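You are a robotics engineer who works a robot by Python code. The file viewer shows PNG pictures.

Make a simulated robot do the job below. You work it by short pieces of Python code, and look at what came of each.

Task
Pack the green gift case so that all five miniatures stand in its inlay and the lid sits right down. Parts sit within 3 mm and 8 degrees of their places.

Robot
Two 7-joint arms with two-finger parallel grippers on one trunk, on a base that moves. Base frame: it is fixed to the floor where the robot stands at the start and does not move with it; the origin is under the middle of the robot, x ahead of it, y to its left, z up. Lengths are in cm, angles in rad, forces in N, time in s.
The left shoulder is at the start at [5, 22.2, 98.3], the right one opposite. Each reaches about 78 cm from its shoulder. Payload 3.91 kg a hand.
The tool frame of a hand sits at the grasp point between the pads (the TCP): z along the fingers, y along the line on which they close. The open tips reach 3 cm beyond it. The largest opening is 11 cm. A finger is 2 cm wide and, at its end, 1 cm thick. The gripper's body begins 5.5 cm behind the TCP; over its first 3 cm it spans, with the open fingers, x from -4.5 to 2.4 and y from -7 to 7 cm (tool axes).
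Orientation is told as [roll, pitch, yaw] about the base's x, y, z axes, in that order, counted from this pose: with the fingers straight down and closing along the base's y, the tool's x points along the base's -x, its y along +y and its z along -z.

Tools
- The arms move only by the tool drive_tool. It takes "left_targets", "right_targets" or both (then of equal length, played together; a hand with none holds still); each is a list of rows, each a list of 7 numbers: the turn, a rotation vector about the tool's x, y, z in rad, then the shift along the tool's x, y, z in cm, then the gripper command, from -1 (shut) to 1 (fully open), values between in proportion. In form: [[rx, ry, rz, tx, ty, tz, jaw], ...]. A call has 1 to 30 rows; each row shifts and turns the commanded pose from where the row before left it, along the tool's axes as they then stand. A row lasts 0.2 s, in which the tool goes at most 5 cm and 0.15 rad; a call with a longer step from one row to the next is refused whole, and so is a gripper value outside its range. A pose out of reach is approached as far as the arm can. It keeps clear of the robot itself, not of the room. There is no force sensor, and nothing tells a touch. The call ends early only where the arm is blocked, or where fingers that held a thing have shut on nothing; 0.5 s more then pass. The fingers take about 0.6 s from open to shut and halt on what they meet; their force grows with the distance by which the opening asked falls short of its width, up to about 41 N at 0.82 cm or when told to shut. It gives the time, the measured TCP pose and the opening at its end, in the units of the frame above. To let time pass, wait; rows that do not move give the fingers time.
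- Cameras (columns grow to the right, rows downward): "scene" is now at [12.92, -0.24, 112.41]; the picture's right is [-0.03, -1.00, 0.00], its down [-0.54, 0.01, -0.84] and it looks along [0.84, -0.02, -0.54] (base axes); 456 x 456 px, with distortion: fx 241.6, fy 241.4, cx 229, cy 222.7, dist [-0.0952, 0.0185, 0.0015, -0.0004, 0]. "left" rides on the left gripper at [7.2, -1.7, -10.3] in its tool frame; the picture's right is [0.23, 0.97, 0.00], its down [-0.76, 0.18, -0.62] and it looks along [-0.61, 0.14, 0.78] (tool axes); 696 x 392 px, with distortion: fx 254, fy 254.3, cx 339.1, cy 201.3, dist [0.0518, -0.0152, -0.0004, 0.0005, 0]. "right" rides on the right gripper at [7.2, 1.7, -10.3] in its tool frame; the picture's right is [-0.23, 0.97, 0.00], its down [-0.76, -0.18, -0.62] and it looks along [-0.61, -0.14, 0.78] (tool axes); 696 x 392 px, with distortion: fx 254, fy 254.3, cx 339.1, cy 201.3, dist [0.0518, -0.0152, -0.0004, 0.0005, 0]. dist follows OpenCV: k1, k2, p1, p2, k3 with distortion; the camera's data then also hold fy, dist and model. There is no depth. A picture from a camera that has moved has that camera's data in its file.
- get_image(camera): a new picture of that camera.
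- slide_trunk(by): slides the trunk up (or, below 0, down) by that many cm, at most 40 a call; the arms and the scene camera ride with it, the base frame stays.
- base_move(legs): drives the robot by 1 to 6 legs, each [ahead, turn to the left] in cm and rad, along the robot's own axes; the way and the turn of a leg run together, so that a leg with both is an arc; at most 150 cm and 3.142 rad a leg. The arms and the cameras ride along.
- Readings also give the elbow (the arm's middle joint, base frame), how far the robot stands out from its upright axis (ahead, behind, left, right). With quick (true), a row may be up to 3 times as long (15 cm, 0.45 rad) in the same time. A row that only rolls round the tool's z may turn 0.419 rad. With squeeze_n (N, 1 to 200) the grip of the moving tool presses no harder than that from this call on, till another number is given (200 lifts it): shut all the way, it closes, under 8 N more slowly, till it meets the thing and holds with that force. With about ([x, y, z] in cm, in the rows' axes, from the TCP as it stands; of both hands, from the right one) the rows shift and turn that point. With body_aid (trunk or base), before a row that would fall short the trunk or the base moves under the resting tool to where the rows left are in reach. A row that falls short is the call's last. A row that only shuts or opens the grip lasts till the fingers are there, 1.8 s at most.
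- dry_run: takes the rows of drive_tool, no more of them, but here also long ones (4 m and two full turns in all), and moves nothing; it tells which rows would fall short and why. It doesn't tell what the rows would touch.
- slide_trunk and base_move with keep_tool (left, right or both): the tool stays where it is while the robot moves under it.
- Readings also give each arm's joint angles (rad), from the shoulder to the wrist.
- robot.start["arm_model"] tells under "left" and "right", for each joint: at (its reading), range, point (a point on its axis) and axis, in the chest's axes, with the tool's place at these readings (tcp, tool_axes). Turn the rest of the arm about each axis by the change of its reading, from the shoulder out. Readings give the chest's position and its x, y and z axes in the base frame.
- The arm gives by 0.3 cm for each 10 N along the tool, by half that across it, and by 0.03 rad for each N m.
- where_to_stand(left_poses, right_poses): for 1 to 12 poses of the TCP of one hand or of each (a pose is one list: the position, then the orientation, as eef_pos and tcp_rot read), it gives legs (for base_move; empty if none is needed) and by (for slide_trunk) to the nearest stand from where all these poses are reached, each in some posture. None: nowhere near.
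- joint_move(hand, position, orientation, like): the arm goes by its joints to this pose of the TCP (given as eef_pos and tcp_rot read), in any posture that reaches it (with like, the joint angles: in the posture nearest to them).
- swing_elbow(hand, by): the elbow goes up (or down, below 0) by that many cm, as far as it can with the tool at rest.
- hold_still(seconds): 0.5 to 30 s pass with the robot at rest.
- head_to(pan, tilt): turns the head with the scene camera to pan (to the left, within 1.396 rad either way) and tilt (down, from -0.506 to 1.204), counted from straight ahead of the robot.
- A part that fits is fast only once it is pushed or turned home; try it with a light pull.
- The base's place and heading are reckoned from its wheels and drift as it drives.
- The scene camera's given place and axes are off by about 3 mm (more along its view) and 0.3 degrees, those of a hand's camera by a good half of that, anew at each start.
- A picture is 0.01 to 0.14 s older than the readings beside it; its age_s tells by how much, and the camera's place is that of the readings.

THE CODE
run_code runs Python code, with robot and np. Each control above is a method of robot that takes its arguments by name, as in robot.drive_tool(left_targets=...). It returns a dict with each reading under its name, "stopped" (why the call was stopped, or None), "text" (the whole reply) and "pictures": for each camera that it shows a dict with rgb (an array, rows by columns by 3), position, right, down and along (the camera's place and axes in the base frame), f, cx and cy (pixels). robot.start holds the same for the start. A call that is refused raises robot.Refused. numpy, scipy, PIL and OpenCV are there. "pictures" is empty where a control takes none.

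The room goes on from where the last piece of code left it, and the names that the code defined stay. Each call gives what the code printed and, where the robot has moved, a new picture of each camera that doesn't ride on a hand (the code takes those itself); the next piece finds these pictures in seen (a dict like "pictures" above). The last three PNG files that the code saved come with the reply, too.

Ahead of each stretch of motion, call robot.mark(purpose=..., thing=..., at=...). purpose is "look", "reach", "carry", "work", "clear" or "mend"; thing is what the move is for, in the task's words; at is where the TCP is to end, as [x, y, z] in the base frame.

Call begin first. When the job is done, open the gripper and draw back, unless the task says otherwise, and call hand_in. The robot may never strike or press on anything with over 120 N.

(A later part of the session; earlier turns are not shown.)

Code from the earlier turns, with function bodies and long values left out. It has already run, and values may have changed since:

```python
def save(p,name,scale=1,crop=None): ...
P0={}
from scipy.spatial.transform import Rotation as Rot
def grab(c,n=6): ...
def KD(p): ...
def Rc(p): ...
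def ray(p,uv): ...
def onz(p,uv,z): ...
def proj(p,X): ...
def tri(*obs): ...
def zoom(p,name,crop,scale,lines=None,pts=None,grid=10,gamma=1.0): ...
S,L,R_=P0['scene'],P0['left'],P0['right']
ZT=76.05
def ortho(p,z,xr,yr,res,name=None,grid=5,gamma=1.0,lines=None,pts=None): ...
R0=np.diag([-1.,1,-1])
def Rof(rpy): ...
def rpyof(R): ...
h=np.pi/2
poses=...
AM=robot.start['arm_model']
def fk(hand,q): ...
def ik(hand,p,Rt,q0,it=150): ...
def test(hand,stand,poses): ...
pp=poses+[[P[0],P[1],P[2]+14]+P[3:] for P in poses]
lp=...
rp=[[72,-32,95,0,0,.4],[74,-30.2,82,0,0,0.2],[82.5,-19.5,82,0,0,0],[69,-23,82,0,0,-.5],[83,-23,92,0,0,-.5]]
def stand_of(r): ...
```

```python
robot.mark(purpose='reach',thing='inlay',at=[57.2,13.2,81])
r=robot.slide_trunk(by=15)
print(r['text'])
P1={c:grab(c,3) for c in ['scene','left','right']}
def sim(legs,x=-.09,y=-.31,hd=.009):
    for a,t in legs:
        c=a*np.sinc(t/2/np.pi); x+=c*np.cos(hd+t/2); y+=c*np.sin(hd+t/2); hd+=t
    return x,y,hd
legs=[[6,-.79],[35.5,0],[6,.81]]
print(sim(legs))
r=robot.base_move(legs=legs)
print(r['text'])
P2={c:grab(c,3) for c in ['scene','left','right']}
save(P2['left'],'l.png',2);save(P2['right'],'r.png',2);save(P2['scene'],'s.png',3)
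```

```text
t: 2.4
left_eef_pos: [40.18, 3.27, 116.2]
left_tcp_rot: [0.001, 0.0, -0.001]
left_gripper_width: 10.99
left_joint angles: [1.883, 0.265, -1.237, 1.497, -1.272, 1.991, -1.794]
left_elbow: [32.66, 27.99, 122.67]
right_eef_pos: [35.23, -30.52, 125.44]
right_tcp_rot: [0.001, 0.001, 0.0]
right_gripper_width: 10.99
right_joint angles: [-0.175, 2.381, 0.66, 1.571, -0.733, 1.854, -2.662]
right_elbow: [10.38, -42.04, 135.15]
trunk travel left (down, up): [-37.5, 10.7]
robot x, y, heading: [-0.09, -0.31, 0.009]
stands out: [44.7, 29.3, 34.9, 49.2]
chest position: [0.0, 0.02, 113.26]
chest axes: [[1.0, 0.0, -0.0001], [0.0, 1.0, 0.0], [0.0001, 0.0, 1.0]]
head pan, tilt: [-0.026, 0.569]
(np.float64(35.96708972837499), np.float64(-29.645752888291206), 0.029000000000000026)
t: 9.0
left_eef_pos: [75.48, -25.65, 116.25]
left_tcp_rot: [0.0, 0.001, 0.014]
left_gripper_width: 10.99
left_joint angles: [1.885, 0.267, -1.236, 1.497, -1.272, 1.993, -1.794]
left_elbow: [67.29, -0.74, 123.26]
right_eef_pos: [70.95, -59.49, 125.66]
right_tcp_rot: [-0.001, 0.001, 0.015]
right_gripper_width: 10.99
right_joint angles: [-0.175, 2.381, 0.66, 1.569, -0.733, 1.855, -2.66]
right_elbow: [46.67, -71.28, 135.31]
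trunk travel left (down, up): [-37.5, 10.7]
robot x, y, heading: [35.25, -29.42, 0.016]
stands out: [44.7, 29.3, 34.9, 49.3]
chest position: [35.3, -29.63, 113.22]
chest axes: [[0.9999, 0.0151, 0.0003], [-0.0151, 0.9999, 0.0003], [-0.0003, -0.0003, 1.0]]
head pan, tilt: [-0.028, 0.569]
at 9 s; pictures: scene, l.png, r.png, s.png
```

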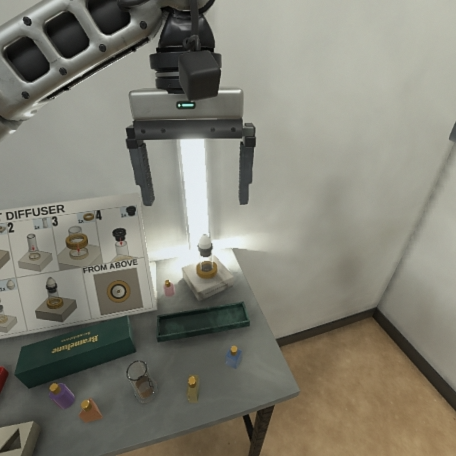

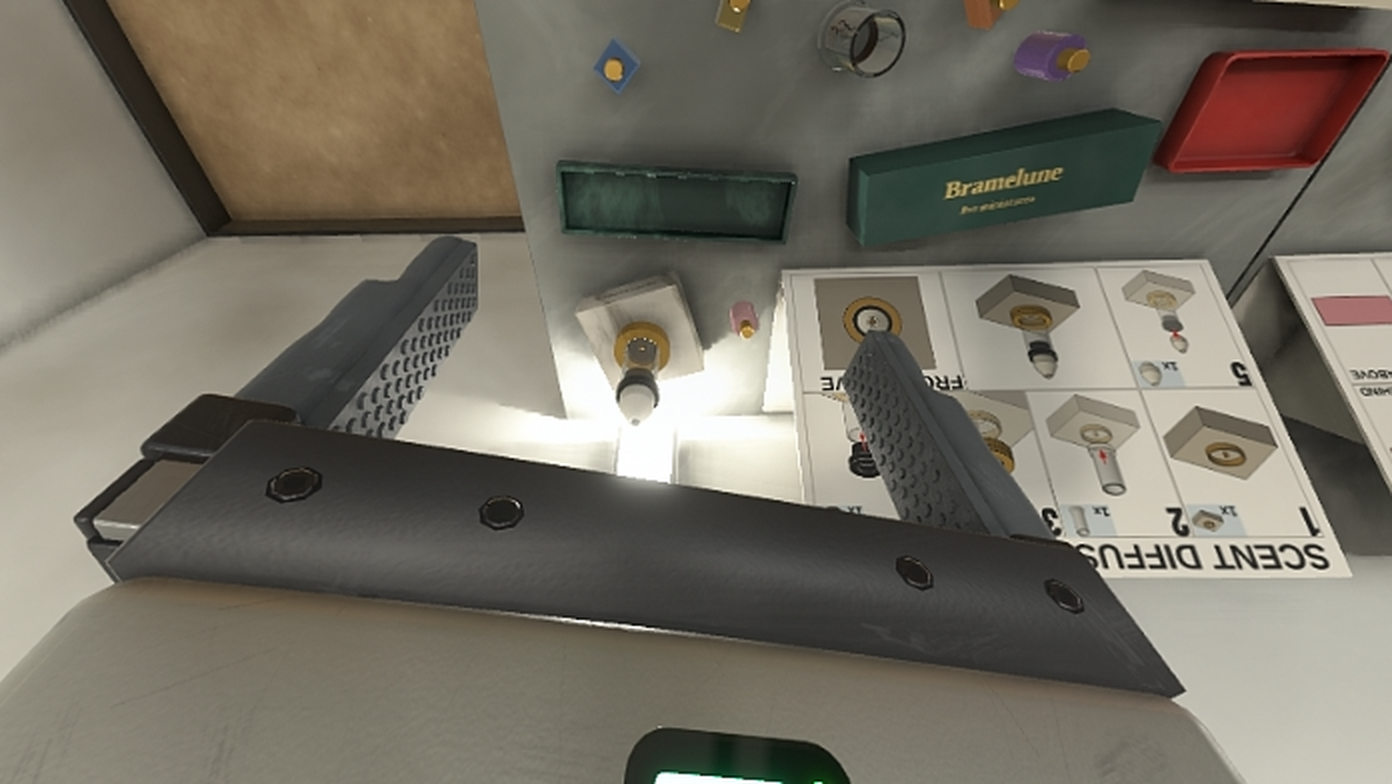

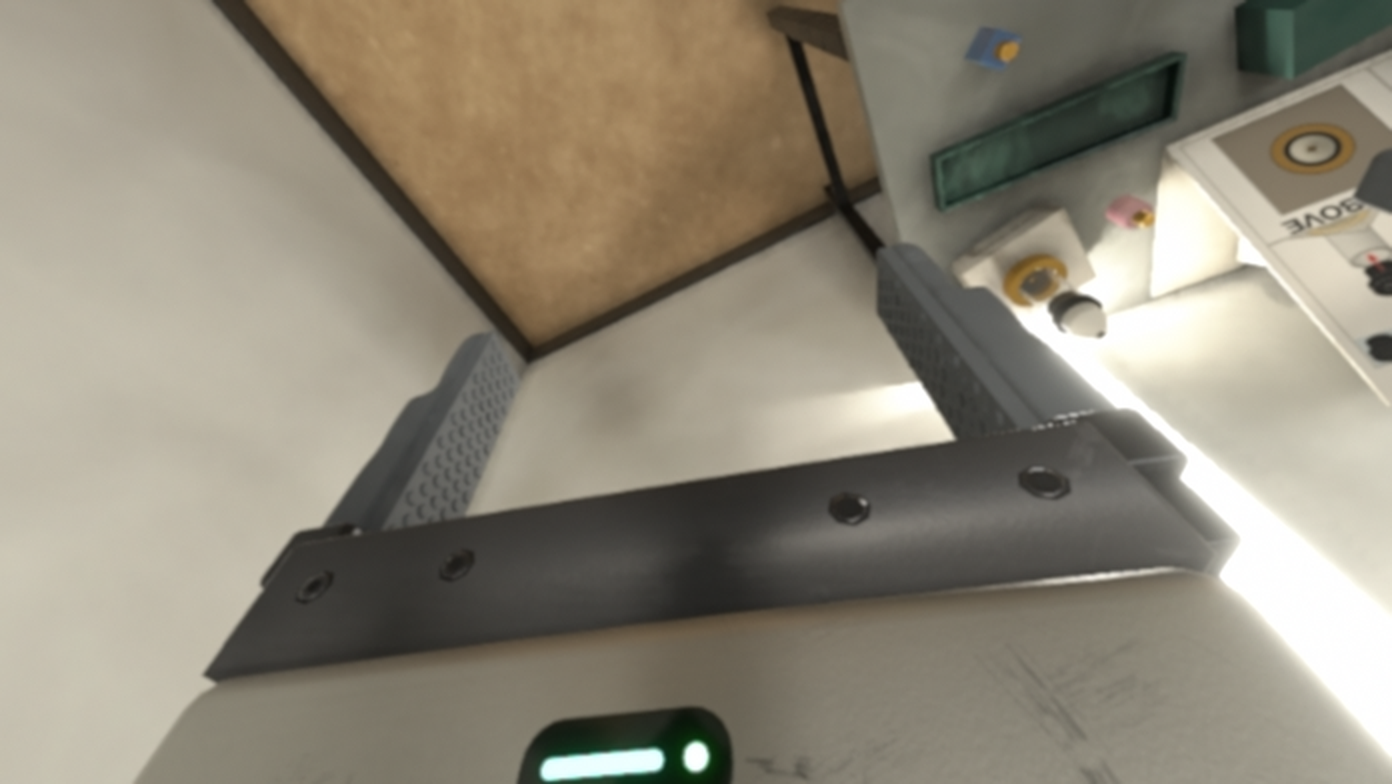

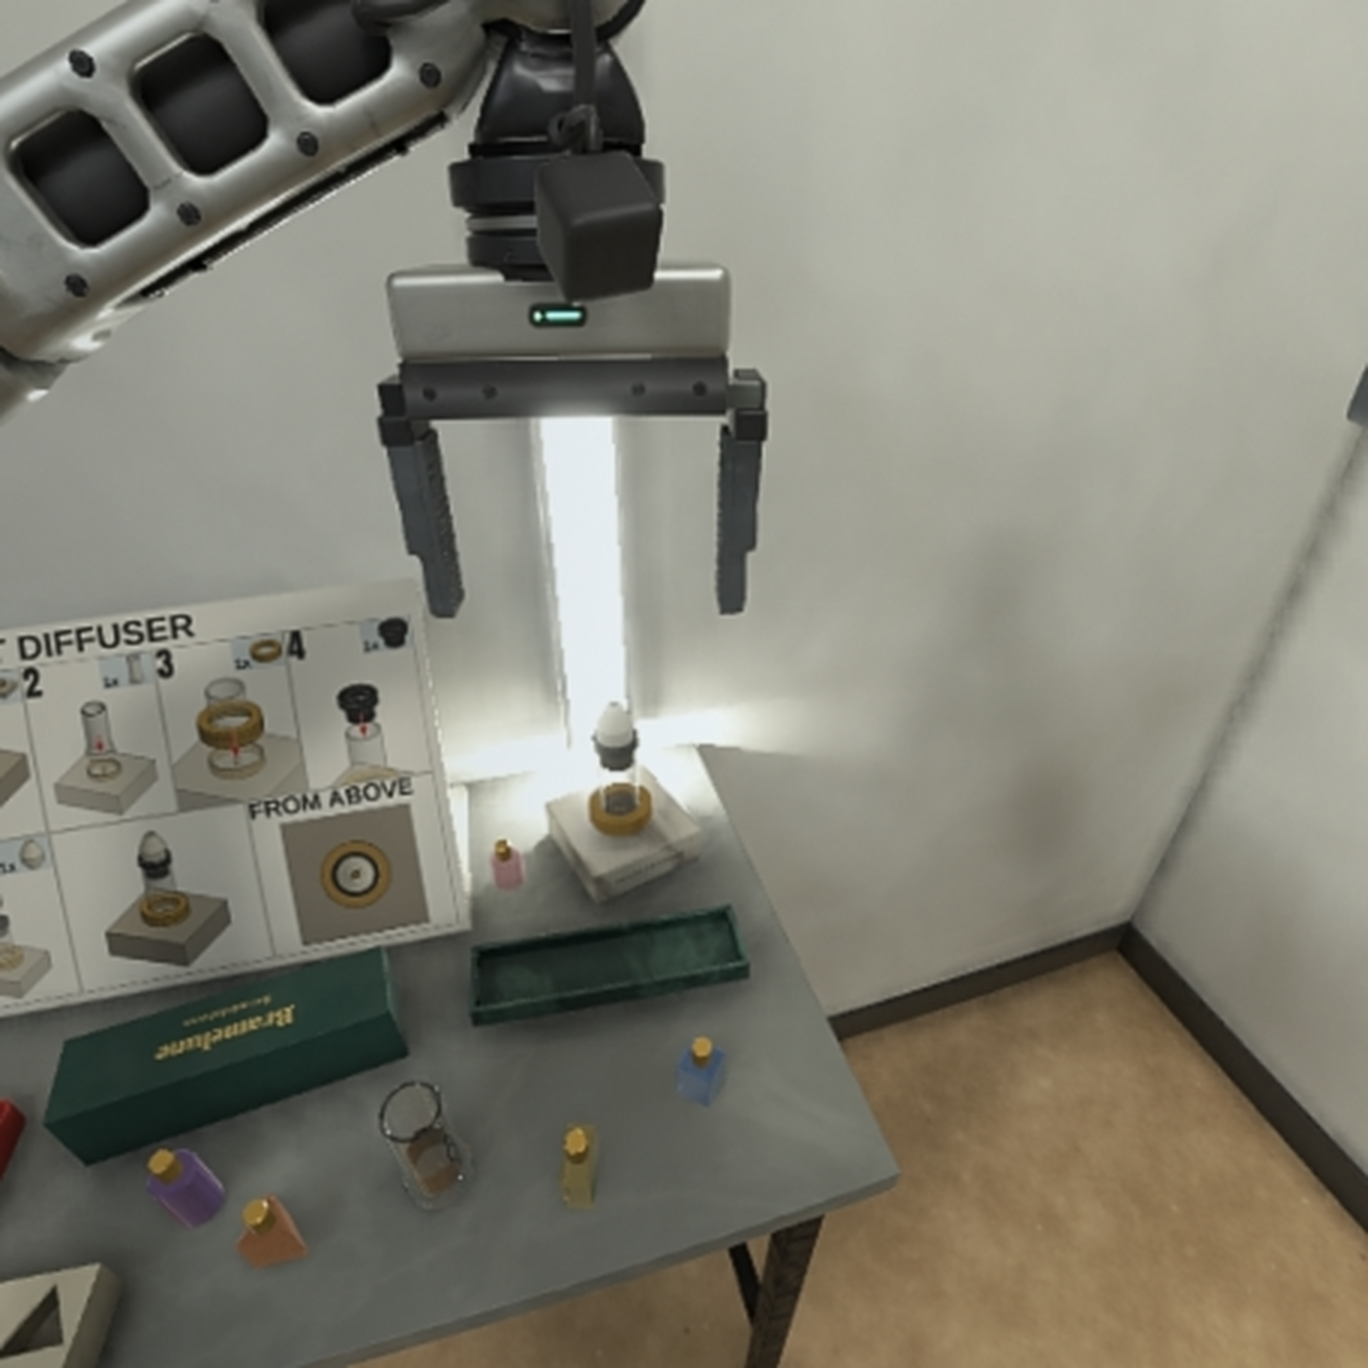

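```python
robot.mark(purpose='look',thing='gift case, inlay and miniatures',at=list(r['left_eef_pos']))
r=robot.head_to(pan=0.55,tilt=1.02)
ST=r
print(r['text'])
P3={c:grab(c,6) for c in ['scene','left','right']}
save(P3['scene'],'s.png',3)
zoom(P3['left'],'l.png',(265,0,465,220),6,gamma=.7)
zoom(P3['right'],'r.png',(455,0,696,210),6,gamma=.7)
```

```text
t: 10.4
left_eef_pos: [75.52, -25.6, 116.24]
left_tcp_rot: [0.0, 0.001, 0.014]
left_gripper_width: 10.99
left_joint angles: [1.885, 0.267, -1.236, 1.497, -1.272, 1.993, -1.794]
left_elbow: [67.29, -0.74, 123.26]
right_eef_pos: [71.09, -59.5, 125.54]
right_tcp_rot: [-0.001, 0.001, 0.017]
right_gripper_width: 10.99
right_joint angles: [-0.175, 2.382, 0.66, 1.571, -0.733, 1.854, -2.66]
right_elbow: [46.67, -71.28, 135.31]
trunk travel left (down, up): [-37.5, 10.7]
robot x, y, heading: [35.26, -29.42, 0.016]
stands out: [44.7, 29.3, 34.9, 49.2]
chest position: [35.34, -29.6, 113.22]
chest axes: [[0.9999, 0.0156, 0.0], [-0.0156, 0.9999, 0.0], [0.0, 0.0, 1.0]]
head pan, tilt: [0.548, 1.021]
at 10 s; pictures: scene, s.png, l.png, r.png
```

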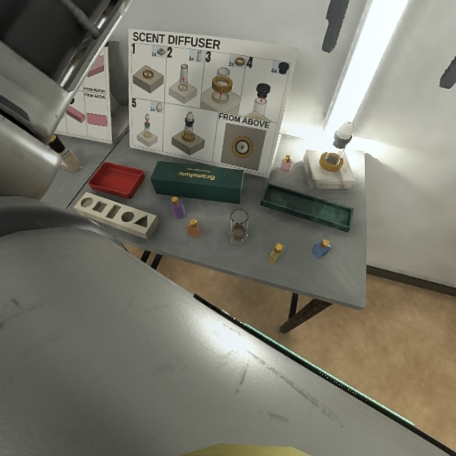

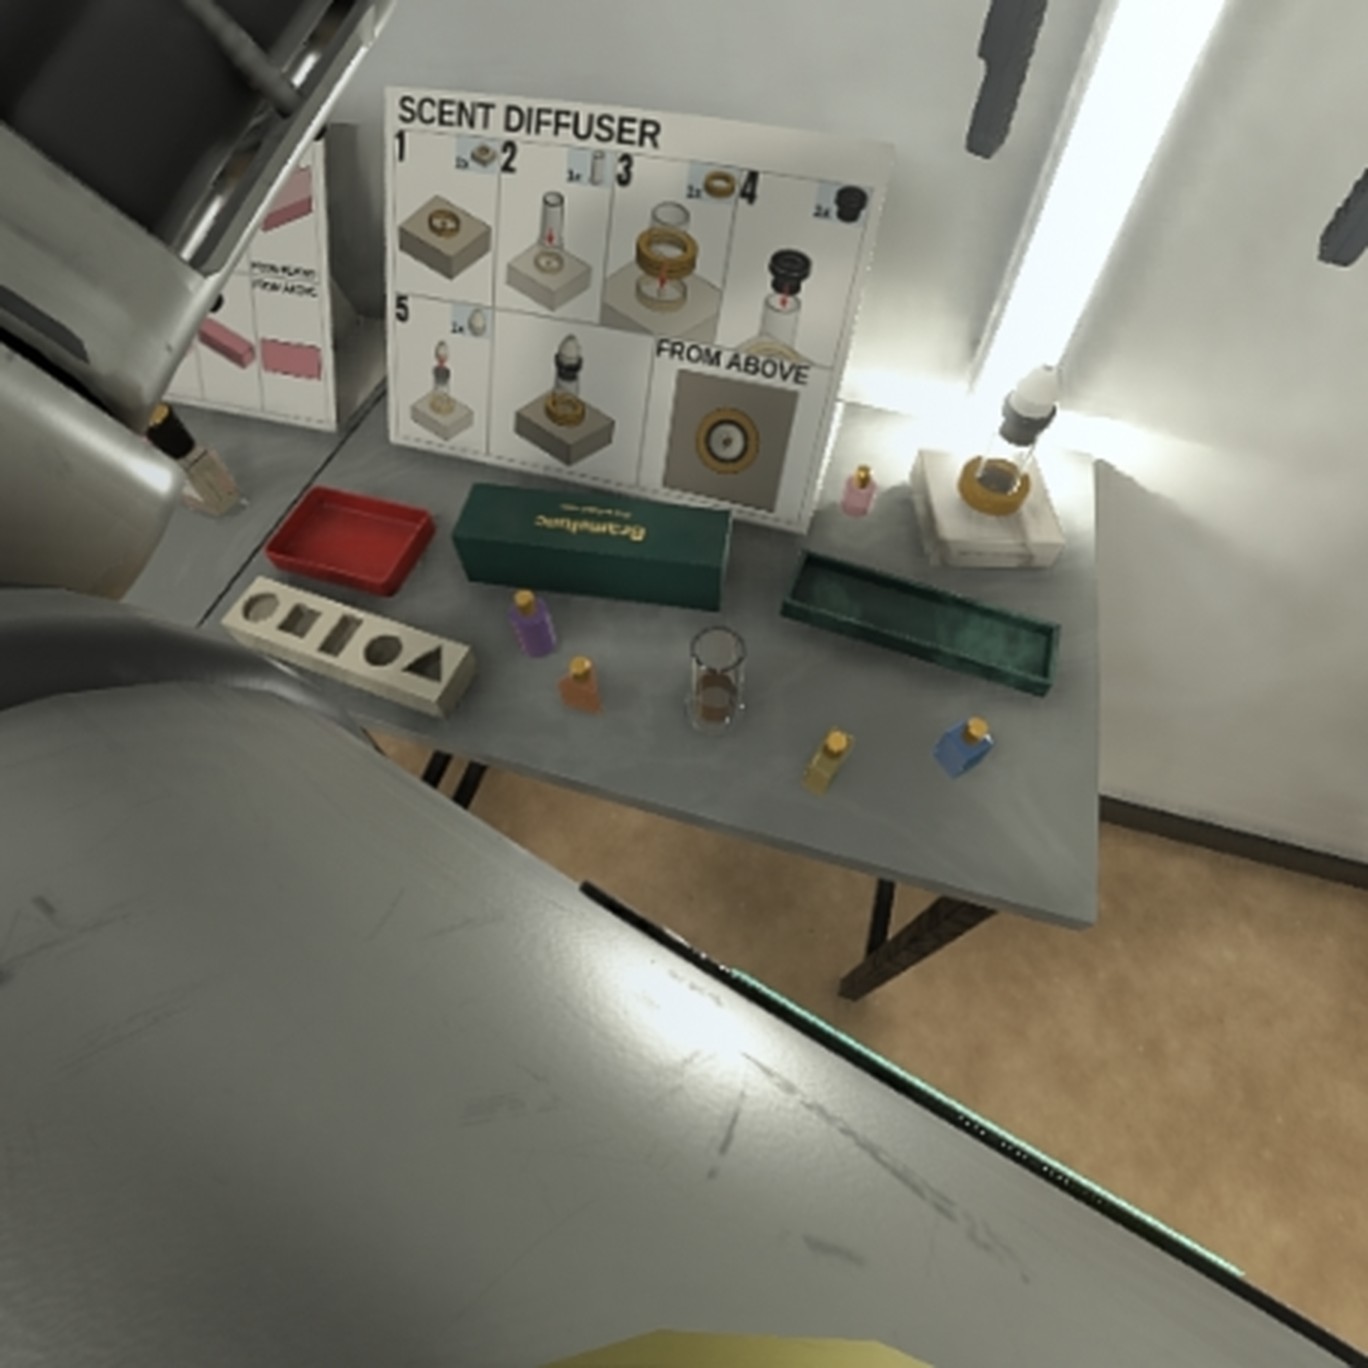

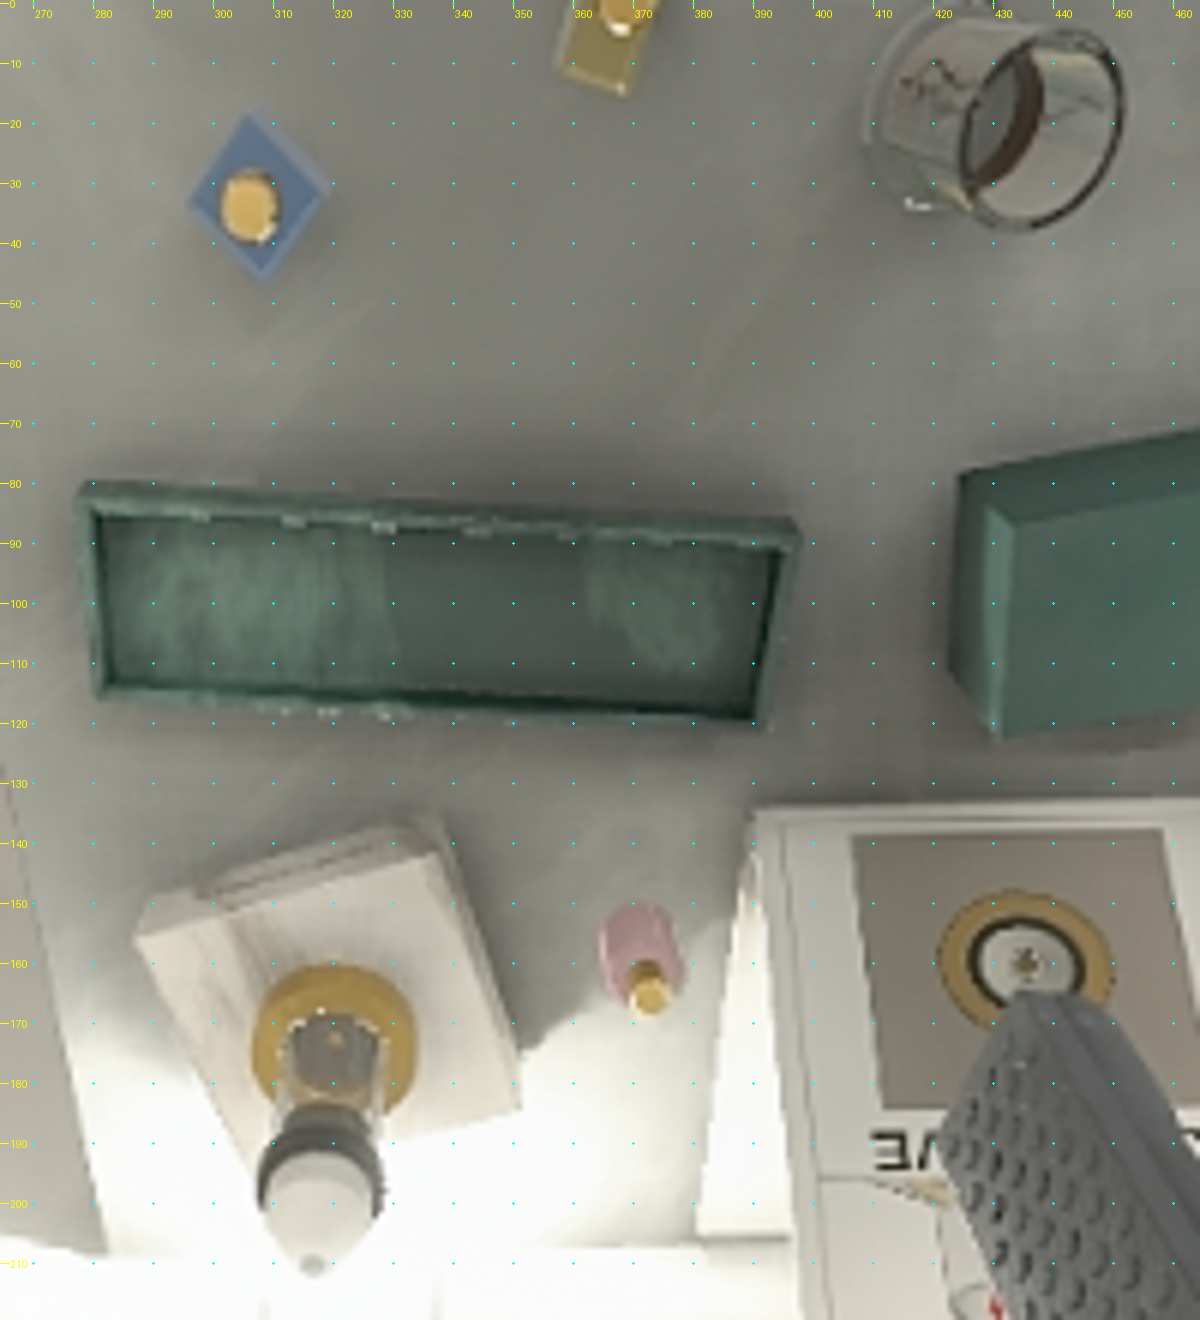

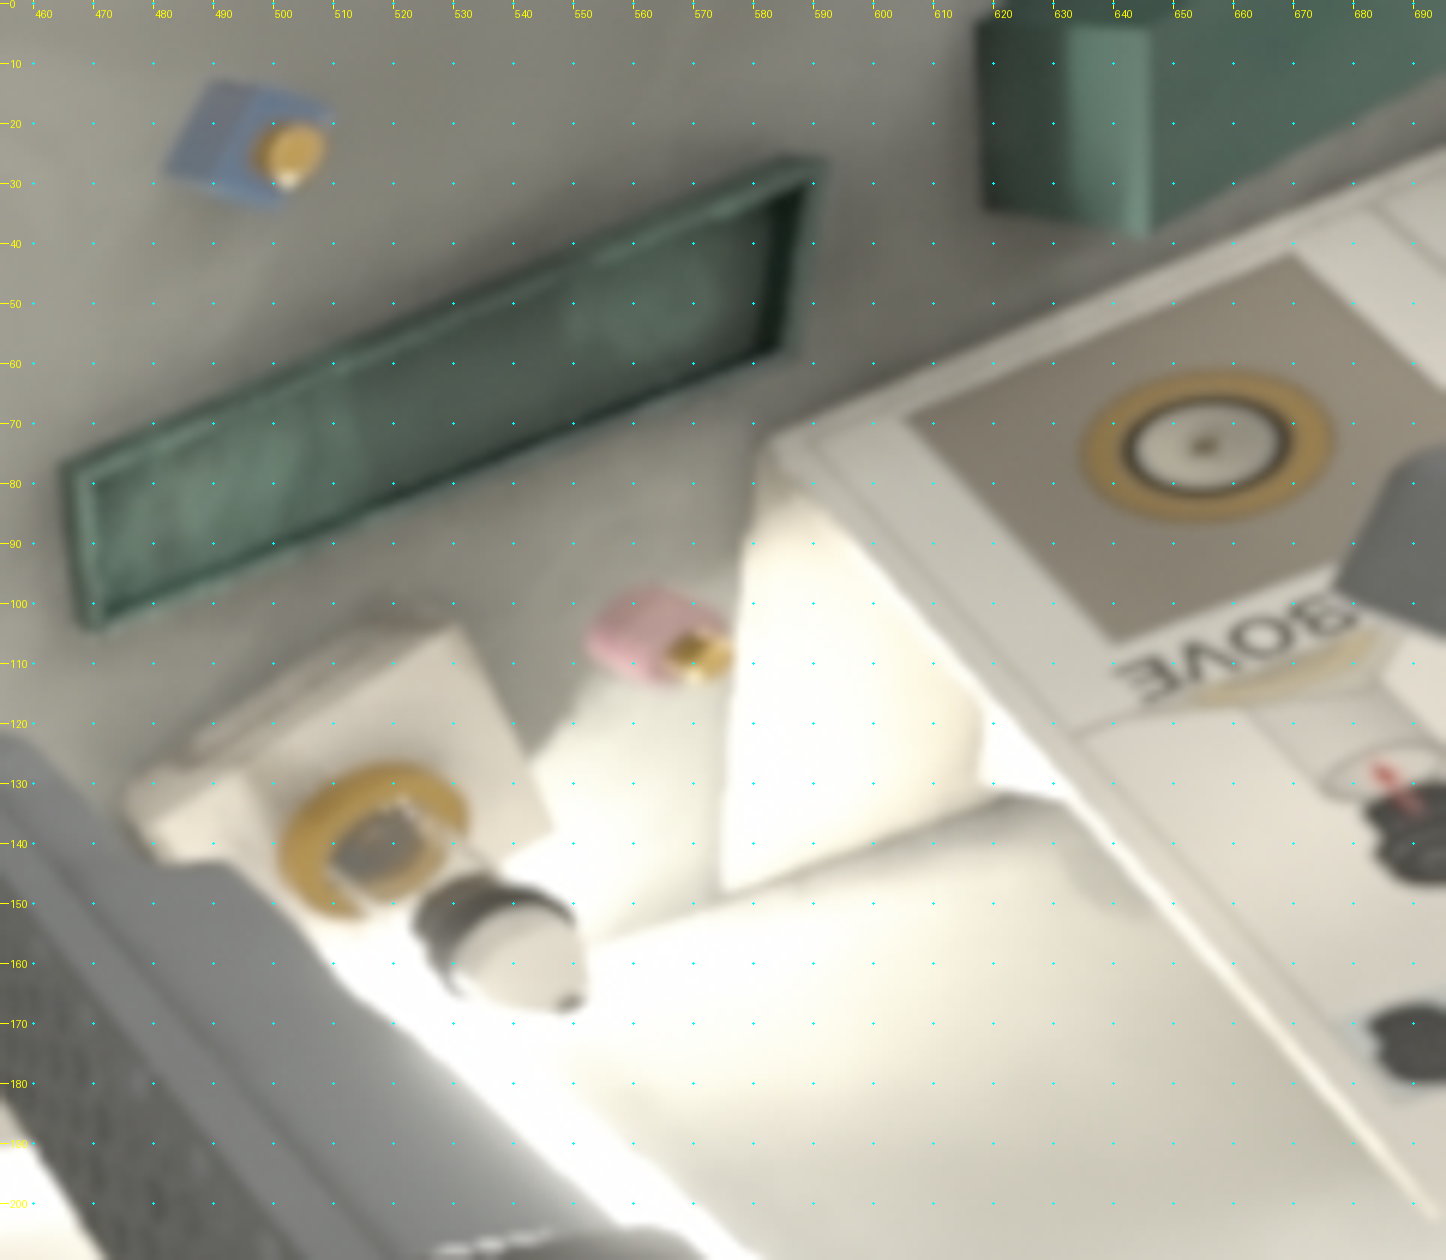

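```python
S,S2,L,R_=P3['scene'],P2['scene'],P3['left'],P3['right']
def s3(u,v): return ((u+.5)/3-.5,(v+.5)/3-.5)
def s2(u,v): return ((u+.5)/2-.5,(v+.5)/2-.5)
T={
'blue cap':[(S,s3(977,725)),(S2,s3(703,1046)),(L,(306,34.2)),(R_,(503.7,25.3))],
'pink cap':[(S,s3(865,470)),(S2,s3(503,845)),(L,(372.8,165.4)),(R_,(572.5,109.5))],
'purple cap':[(S,s3(523,598)),(S2,s3(161,1159)),(L,s2(1075,62))],
'orange cap':[(S,s3(581,664)),(S2,s3(256,1210))],
'diff tip':[(S,s3(1049,368)),(S2,s3(613,705)),(L,(316.6,210.2)),(R_,(549.5,166.8))],
'glass top':[(S,s3(718,650)),(S2,s3(410,1111)),(L,(438,21))],
'board BR':[(S,s3(808,533)),(S2,s3(471,931)),(L,(390,134.3)),(R_,(581.5,72.3))],
'board TR':[(S,s3(892,143)),(S2,s3(414,577))],
'board TL':[(S,s3(385,87)),(L,s2(1352,576))],
'board BL':[(S,s3(389,444)),(L,s2(1211,260))],
'board side back':[(L,(380.5,205.5)),(R_,(574.5,148))],
'board mid R':[(S,s3(834,369)),(L,(401,196)),(R_,(633,122))],
'tray FL top':[(S,s3(783,600)),(S2,s3(470,1009)),(L,(398,89.5)),(R_,(592.7,26.5))],
'tray BL top':[(S,s3(807,551)),(S2,s3(472,947)),(L,(391.8,121.3)),(R_,(587,58))],
'tray BR top':[(S,s3(1061,625)),(S2,s3(732,906)),(L,(280.2,116)),(R_,(470,105.5))],
'tray FL bot':[(S,s3(781,613)),(S2,s3(474,1025)),(L,(396.5,86))],
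'tray FR bot':[(S,s3(1047,695)),(S2,s3(749,977)),(L,(277.7,79.6)),(R_,(464,76.5))],
'lid FR bot':[(S,s3(719,610)),(S2,s3(408,1055)),(L,(424,78.5)),(R_,(617,3))],
'lid FL bot':[(S,s3(470,581)),(S2,s3(87,1164)),(L,s2(1116,108))],
'lid BR top':[(S,s3(732,507)),(S2,s3(387,949)),(L,(431,123)),(R_,(645,39.5))],
'lid FL top':[(S,s3(452,535)),(S2,s3(46,1118)),(L,s2(1162,121))],
'plinth Ftop':[(L,(338,141)),(R_,(531,103.5))],
'plinth Ltop':[(L,(351.5,184)),(R_,(547,138))],
}
for k,v in T.items(): print(k,*tri(*v))
print(onz(S,s3(581,664),81),onz(S2,s3(256,1210),81),onz(S,s3(838,739),80.6),onz(S2,s3(576,1138),80.6))
for uv in [(220,622),(261,577),(471,645),(440,697)]: print(onz(S,s3(*uv),78.95))
print(S['position'],S2['position'],L['position'],R_['position'])
zoom(S,'s.png',(65,170,215,250),9)
zoom(L,'l.png',(415,0,600,135),7,gamma=.7)
```

```text
blue cap [ 74.091 -30.871  81.017] [array([1.6, 0.1]), array([-0.3,  1. ]), array([1.1, 1.6]), array([ 0.3, -0.6])]
pink cap [ 93.249 -13.753  80.123] [array([ 0.6, -0.4]), array([-0.3,  0.7]), array([0.2, 0.2]), array([-0.2,  0.1])]
purple cap [65.741  1.176 82.074] [array([ 0.7, -0.9]), array([-0.9,  1.9]), array([-0.4,  0.4])]
orange cap [64.868 -3.922 78.344] [array([-0.2, -0.4]), array([0.4, 0.3])]
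diff tip [ 97.839 -23.943  92.152] [array([ 0.6, -1. ]), array([0. , 0.1]), array([ 1.1, -0.3]), array([-1.3, -0.4])]
glass top [ 67.927 -13.893  84.624] [array([ 0.8, -0.9]), array([-0.5,  1.7]), array([-0.1,  0.5])]
board BR [ 87.262 -11.65   76.289] [array([ 0. , -0.2]), array([-0.2, -0.1]), array([ 0.1, -0.4]), array([-0.5,  0.1])]
board TR [107.632  -5.451  99.605] [array([0. , 0.1]), array([-0.1, -0.1])]
board TL [ 91.179  33.207 102.093] [array([-0.9, -1.6]), array([-3., -2.])]
board BL [76.505 29.6   75.891] [array([-1.2, -1.3]), array([-2.8, -1.1])]
board side back [105.895  -7.003  76.383] [array([ 0. , -0.3]), array([0.1, 0.3])]
board mid R [93.911 -8.791 88.118] [array([-0.1, -0.9]), array([ 0.1, -0.4]), array([-1.2, -0.2])]
tray FL top [ 78.498 -13.851  78.12 ] [array([ 0.9, -0.8]), array([-0.3,  1.3]), array([0.2, 0.7]), array([-0.2, -0.4])]
tray BL top [ 84.027 -12.894  78.113] [array([-0.1, -1. ]), array([0.2, 0.9]), array([-0.1, -0.3]), array([-0.2,  0.4])]
tray BR top [ 88.373 -33.806  77.944] [array([ 1. , -0.2]), array([-0.1,  0.2]), array([1.2, 0.3]), array([-0.4, -0.3])]
tray FL bot [ 78.289 -13.925  76.5  ] [array([ 0.6, -0.3]), array([-0.3,  0.9]), array([0.2, 0.3])]
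tray FR bot [ 82.485 -35.013  76.512] [array([ 0.7, -0. ]), array([0.6, 0.2]), array([1.6, 0.6]), array([-0. , -0.2])]
lid FR bot [76.057 -9.453 76.171] [array([ 0.7, -0.3]), array([-0.3,  0.7]), array([0.3, 0.6]), array([-0. , -0.4])]
lid FL bot [67.397  9.858 76.684] [array([-0.2, -1.2]), array([-1.2,  1.2]), array([-2.3, -0.3])]
lid BR top [81.585 -7.124 81.701] [array([0.7, 0.4]), array([-2. , -0.8]), array([-0.9, -0.1]), array([-0.9, -0.7])]
lid FL top [67.467  9.65  82.471] [array([ 0.5, -1.4]), array([-1.5,  2.2]), array([-1.6,  0.1])]
plinth Ftop [ 89.956 -22.212  79.786] [array([-0.2,  0.7]), array([ 0. , -0.7])]
plinth Ltop [ 99.201 -16.78   79.767] [array([-0.1,  0.3]), array([-0.1, -0.3])]
[63.661 -5.291 81.   ] [64.016 -5.222 81.   ] [ 68.219 -23.005  80.6  ] [ 68.622 -23.067  80.6  ]
[52.365 22.396 78.95 ]
[57.209 23.114 78.95 ]
[61.483  3.698 78.95 ]
[56.882  2.629 78.95 ]
[ 45.11 -25.84 123.81] [ 48.22 -29.64 127.43] [ 68.22 -27.44 126.73] [ 63.64 -57.89 135.94]
at 10 s; pictures: s.png, l.png
```

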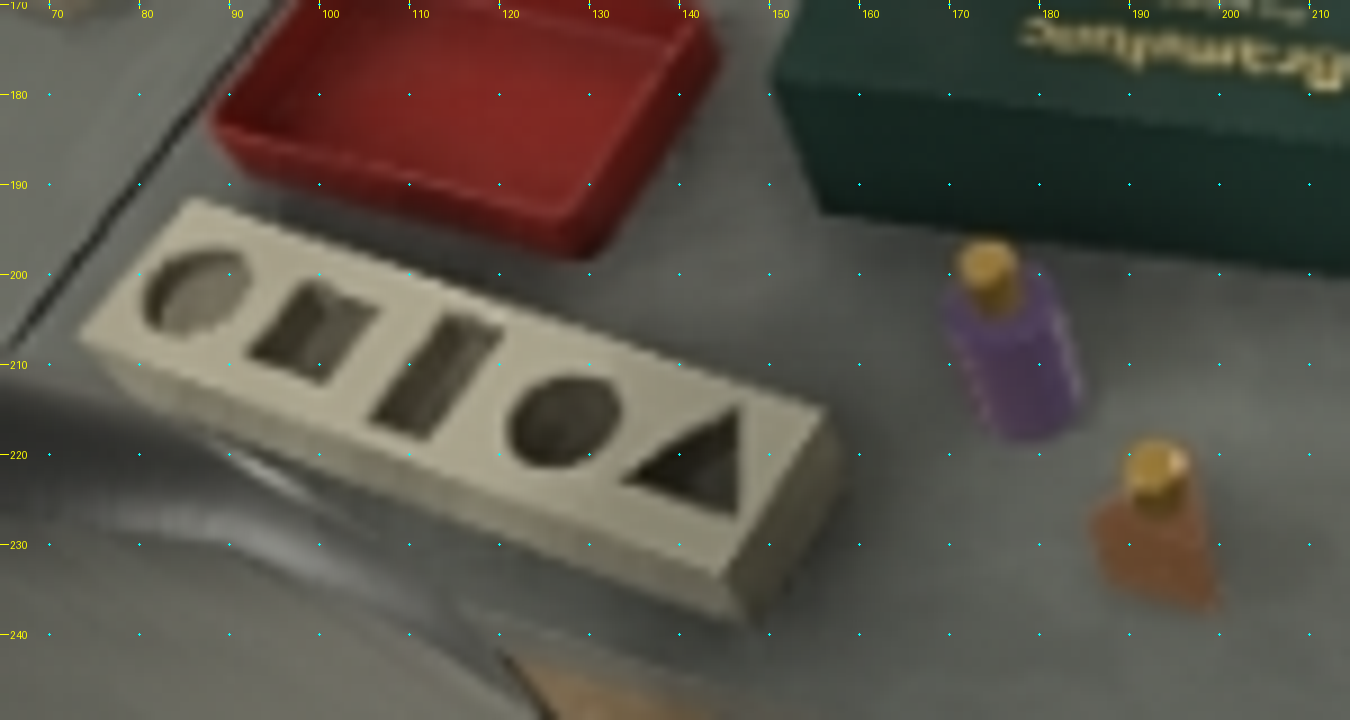

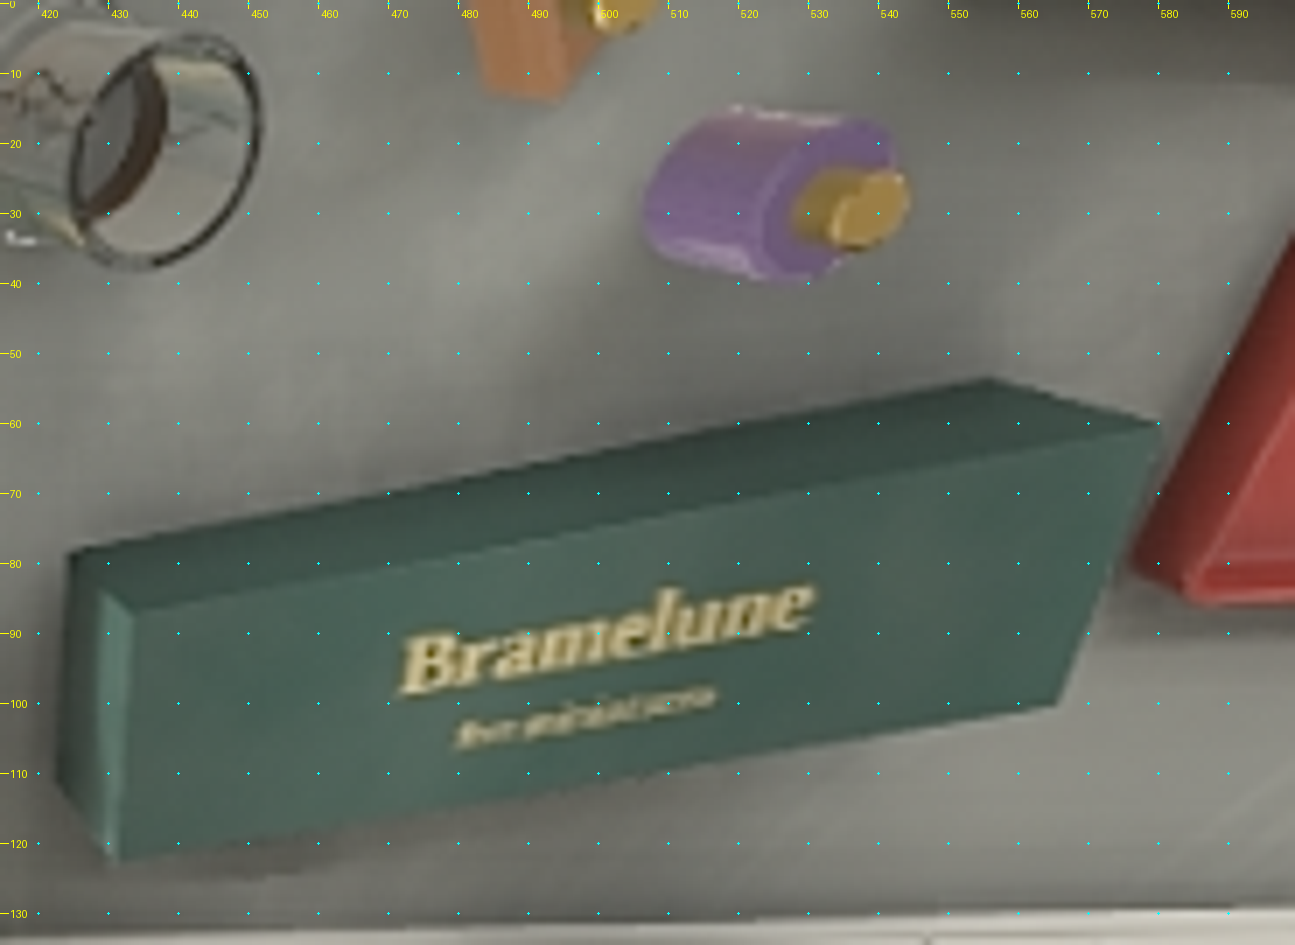

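```python
from scipy.interpolate import PchipInterpolator
JAW={'left':1.,'right':1.}
def jaw(w): return float(np.clip(w/5.5-1,-1,1))
def pose(hand='left'): return np.array(ST[hand+'_eef_pos'],float),np.array(ST[hand+'_tcp_rot'],float)
def rows_for(wps,hand='left',step=4.,rstep=.14,start=None,nmin=1,ease=True):
    p0,e0=start if start is not None else pose(hand)
    W=[np.r_[p0,e0,JAW[hand]]]
    for w in wps:
        w=np.array(list(w)+([W[-1][6]] if len(w)==6 else []),float)
        w[5]=W[-1][5]+(w[5]-W[-1][5]+np.pi)%(2*np.pi)-np.pi
        W.append(w)
    W=np.array(W)
    d=[max(np.linalg.norm(a[:3]-b[:3])/step,Rot.from_matrix(Rof(a[3:6]).T@Rof(b[3:6])).magnitude()/rstep,1e-3) for a,b in zip(W[:-1],W[1:])]
    s=np.r_[0,np.cumsum(d)]; f=PchipInterpolator(s,W)
    ss=np.linspace(0,s[-1],300); Q=f(ss)
    RR=Rot.from_euler('xyz',Q[:,3:6])
    c=np.r_[0,np.cumsum(np.maximum(np.maximum(np.linalg.norm(np.diff(Q[:,:3],axis=0),axis=1)/step,(RR[:-1].inv()*RR[1:]).magnitude()/rstep),1e-9))]
    n=max(nmin,int(np.ceil(c[-1]+(1 if ease and c[-1]>1.5 else 0))))
    wts=np.ones(n)
    if ease and n>2: wts[0]=wts[-1]=.5
    u=np.r_[0,np.cumsum(wts)]/wts.sum()*c[-1]
    Q=f(np.interp(u,c,ss)); rows=[]
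    for a,b in zip(Q[:-1],Q[1:]):
        Ra,Rb=Rof(a[3:6]),Rof(b[3:6])
        rows.append([float(x) for x in np.r_[Rot.from_matrix(Ra.T@Rb).as_rotvec(),Ra.T@(b[:3]-a[:3]),np.clip(b[6],-1,1)]])
    return rows
def show(r,hand='left'):
    print('t',r['t'],'stopped',r['stopped'],'pos',r[hand+'_eef_pos'],'rot',r[hand+'_tcp_rot'],'w',r[hand+'_gripper_width'],'q',r[hand+'_joint angles'],'elbow',r[hand+'_elbow'],'chest',r['chest position'])
def go(wps,hand='left',step=4.,rstep=.14,nmin=1,start=None,**kw):
    global ST
    rows=rows_for(wps,hand,step,rstep,start=start,nmin=nmin)
    for i in range(0,len(rows),30):
        r=robot.drive_tool(**{hand+'_targets':rows[i:i+30]},**kw); ST=r
        if r['stopped']: print(r['text']); break
    JAW[hand]=rows[-1][6]
    show(r,hand); print('  rows',len(rows),'err',np.r_[pose(hand)]-np.array(wps[-1][:6]))
    return r
def dry(wps,hand='left',start=None):
    rows=rows_for(wps,hand,start=start)
    if len(rows)>30: k=len(rows)/27; rows=rows_for(wps,hand,4*k,.14*k,start=start)
    print(len(rows),robot.dry_run(**{hand+'_targets':rows})['text'])
def grip(j,hand='left',**kw):
    global ST
    r=robot.drive_tool(**{hand+'_targets':[[0,0,0,0,0,0,j]]},**kw); ST=r; JAW[hand]=j; show(r,hand); return r
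def snap(c='left',n=4):
    p=grab(c,n)
    if c!='scene': p['tcp']=pose(c)[0]; p['rpy']=pose(c)[1]; p['w']=ST[c+'_gripper_width']
    p['st']={k:v for k,v in ST.items() if k not in('pictures','text')}
    return p
print(onz(S,(129,198.3),ZT),onz(S,(126,194),ZT+2.8))
yi=.218+h
dry([[64,-4,103,0,0,1.3,1],[57.6,8.5,91,0,0,yi,jaw(9)],[57,13,81,0,0,yi,jaw(7)]])
for c in ['left','right']:
    p,e=pose(c); print(Rof(e).T@(P3[c]['position']-p), Rc(P3[c])@Rof(e))
    p,e=robot.start[c+'_eef_pos'],robot.start[c+'_tcp_rot']; print(Rof(e).T@(P0[c]['position']-p), Rc(P0[c])@Rof(e))
```

```text
[62.519 14.95  76.05 ] [62.046 14.139 78.85 ]
18 every row is in reach
[  7.336  -1.738 -10.483] [[ 0.229  0.973 -0.001]
 [-0.76   0.178 -0.625]
 [-0.608  0.144  0.781]]
[  7.158  -1.537 -10.252] [[ 0.229  0.973 -0.001]
 [-0.761  0.179 -0.623]
 [-0.607  0.144  0.782]]
[  7.432   1.726 -10.394] [[-0.228  0.974  0.   ]
 [-0.761 -0.178 -0.624]
 [-0.607 -0.142  0.782]]
[  7.14    1.73  -10.241] [[-0.226  0.974 -0.   ]
 [-0.761 -0.177 -0.624]
 [-0.608 -0.141  0.781]]
at 10 s; pictures: scene
```

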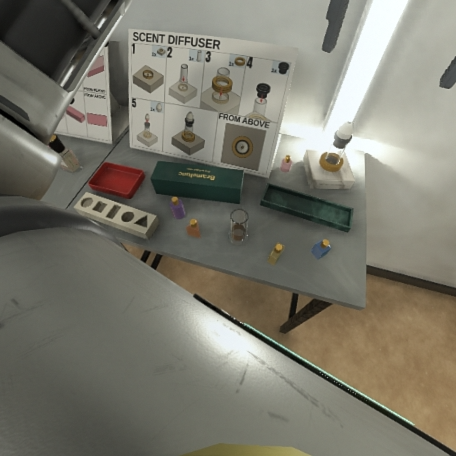

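```python
P3['left']['tcp'],P3['left']['rpy']=pose('left')
robot.mark(purpose='reach',thing='inlay',at=[57,13,81])
go([[66,-10,105,0,0,1.0,1],[58.4,5,95,0,0,yi,jaw(9.5)]])
V={}
V['in1']=snap()
save(V['in1'],'l.png',2)
p,e=pose(); print(Rof(e).T@(V['in1']['position']-p))
```

```text
t 13.8 stopped None pos [58.36, 4.91, 94.96] rot [-0.003, 0.002, 1.791] w 9.42 q [1.78, 1.791, -1.724, 2.508, -1.557, 1.635, -0.646] elbow [35.08, 21.96, 112.1] chest [35.34, -29.6, 113.24]
  rows 14 err [-0.04  -0.09  -0.04  -0.003  0.002  0.002]
[  7.266  -1.771 -10.45 ]
at 14 s; pictures: scene, l.png
```

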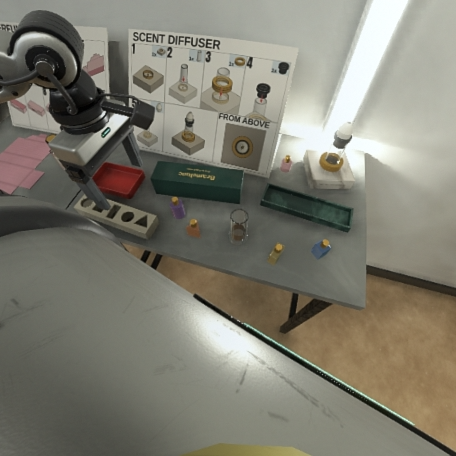

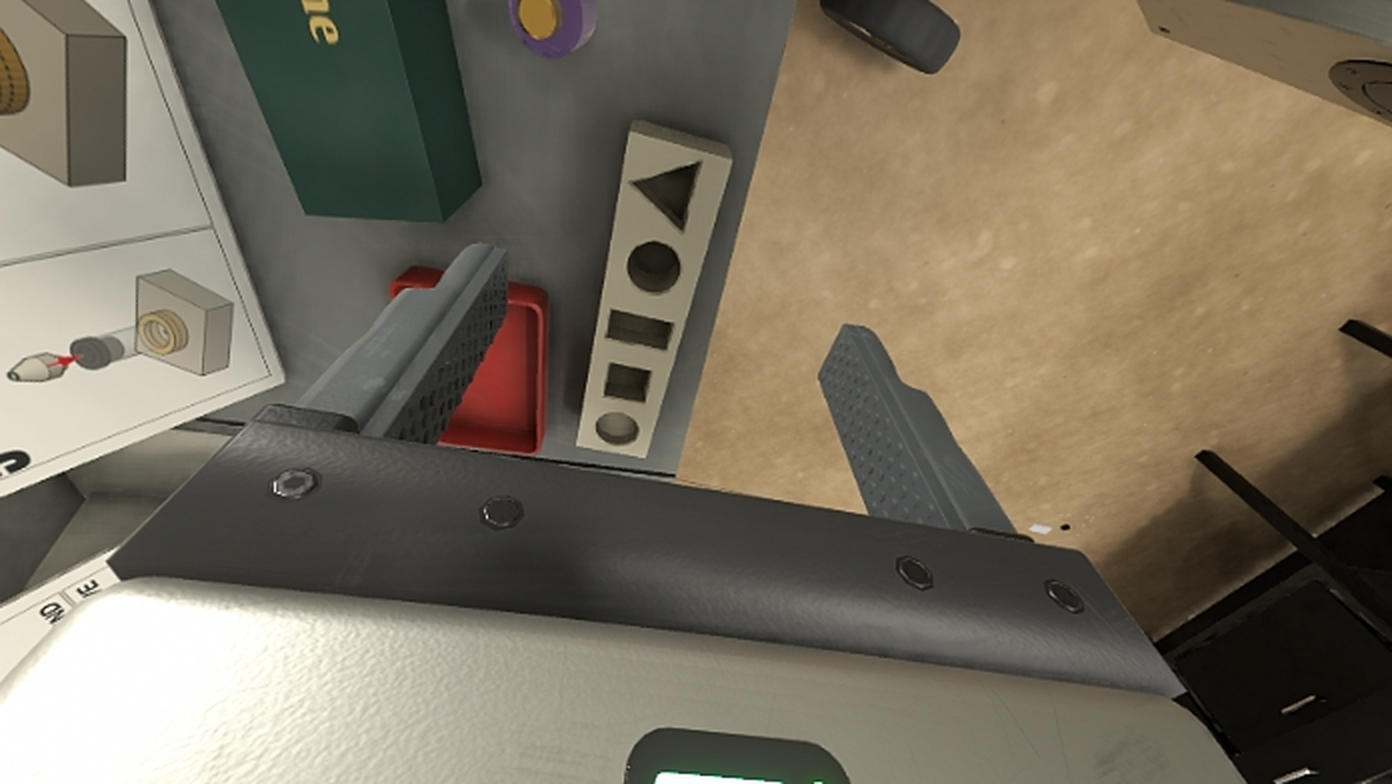

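```python
ortho(V['in1'],78.95,(50,66),(0,26),50,'l.png',grid=1)
zoom(V['in1'],'l2.png',(275,50,385,240),7)
```

```text
at 14 s; pictures: l.png, l2.png
```

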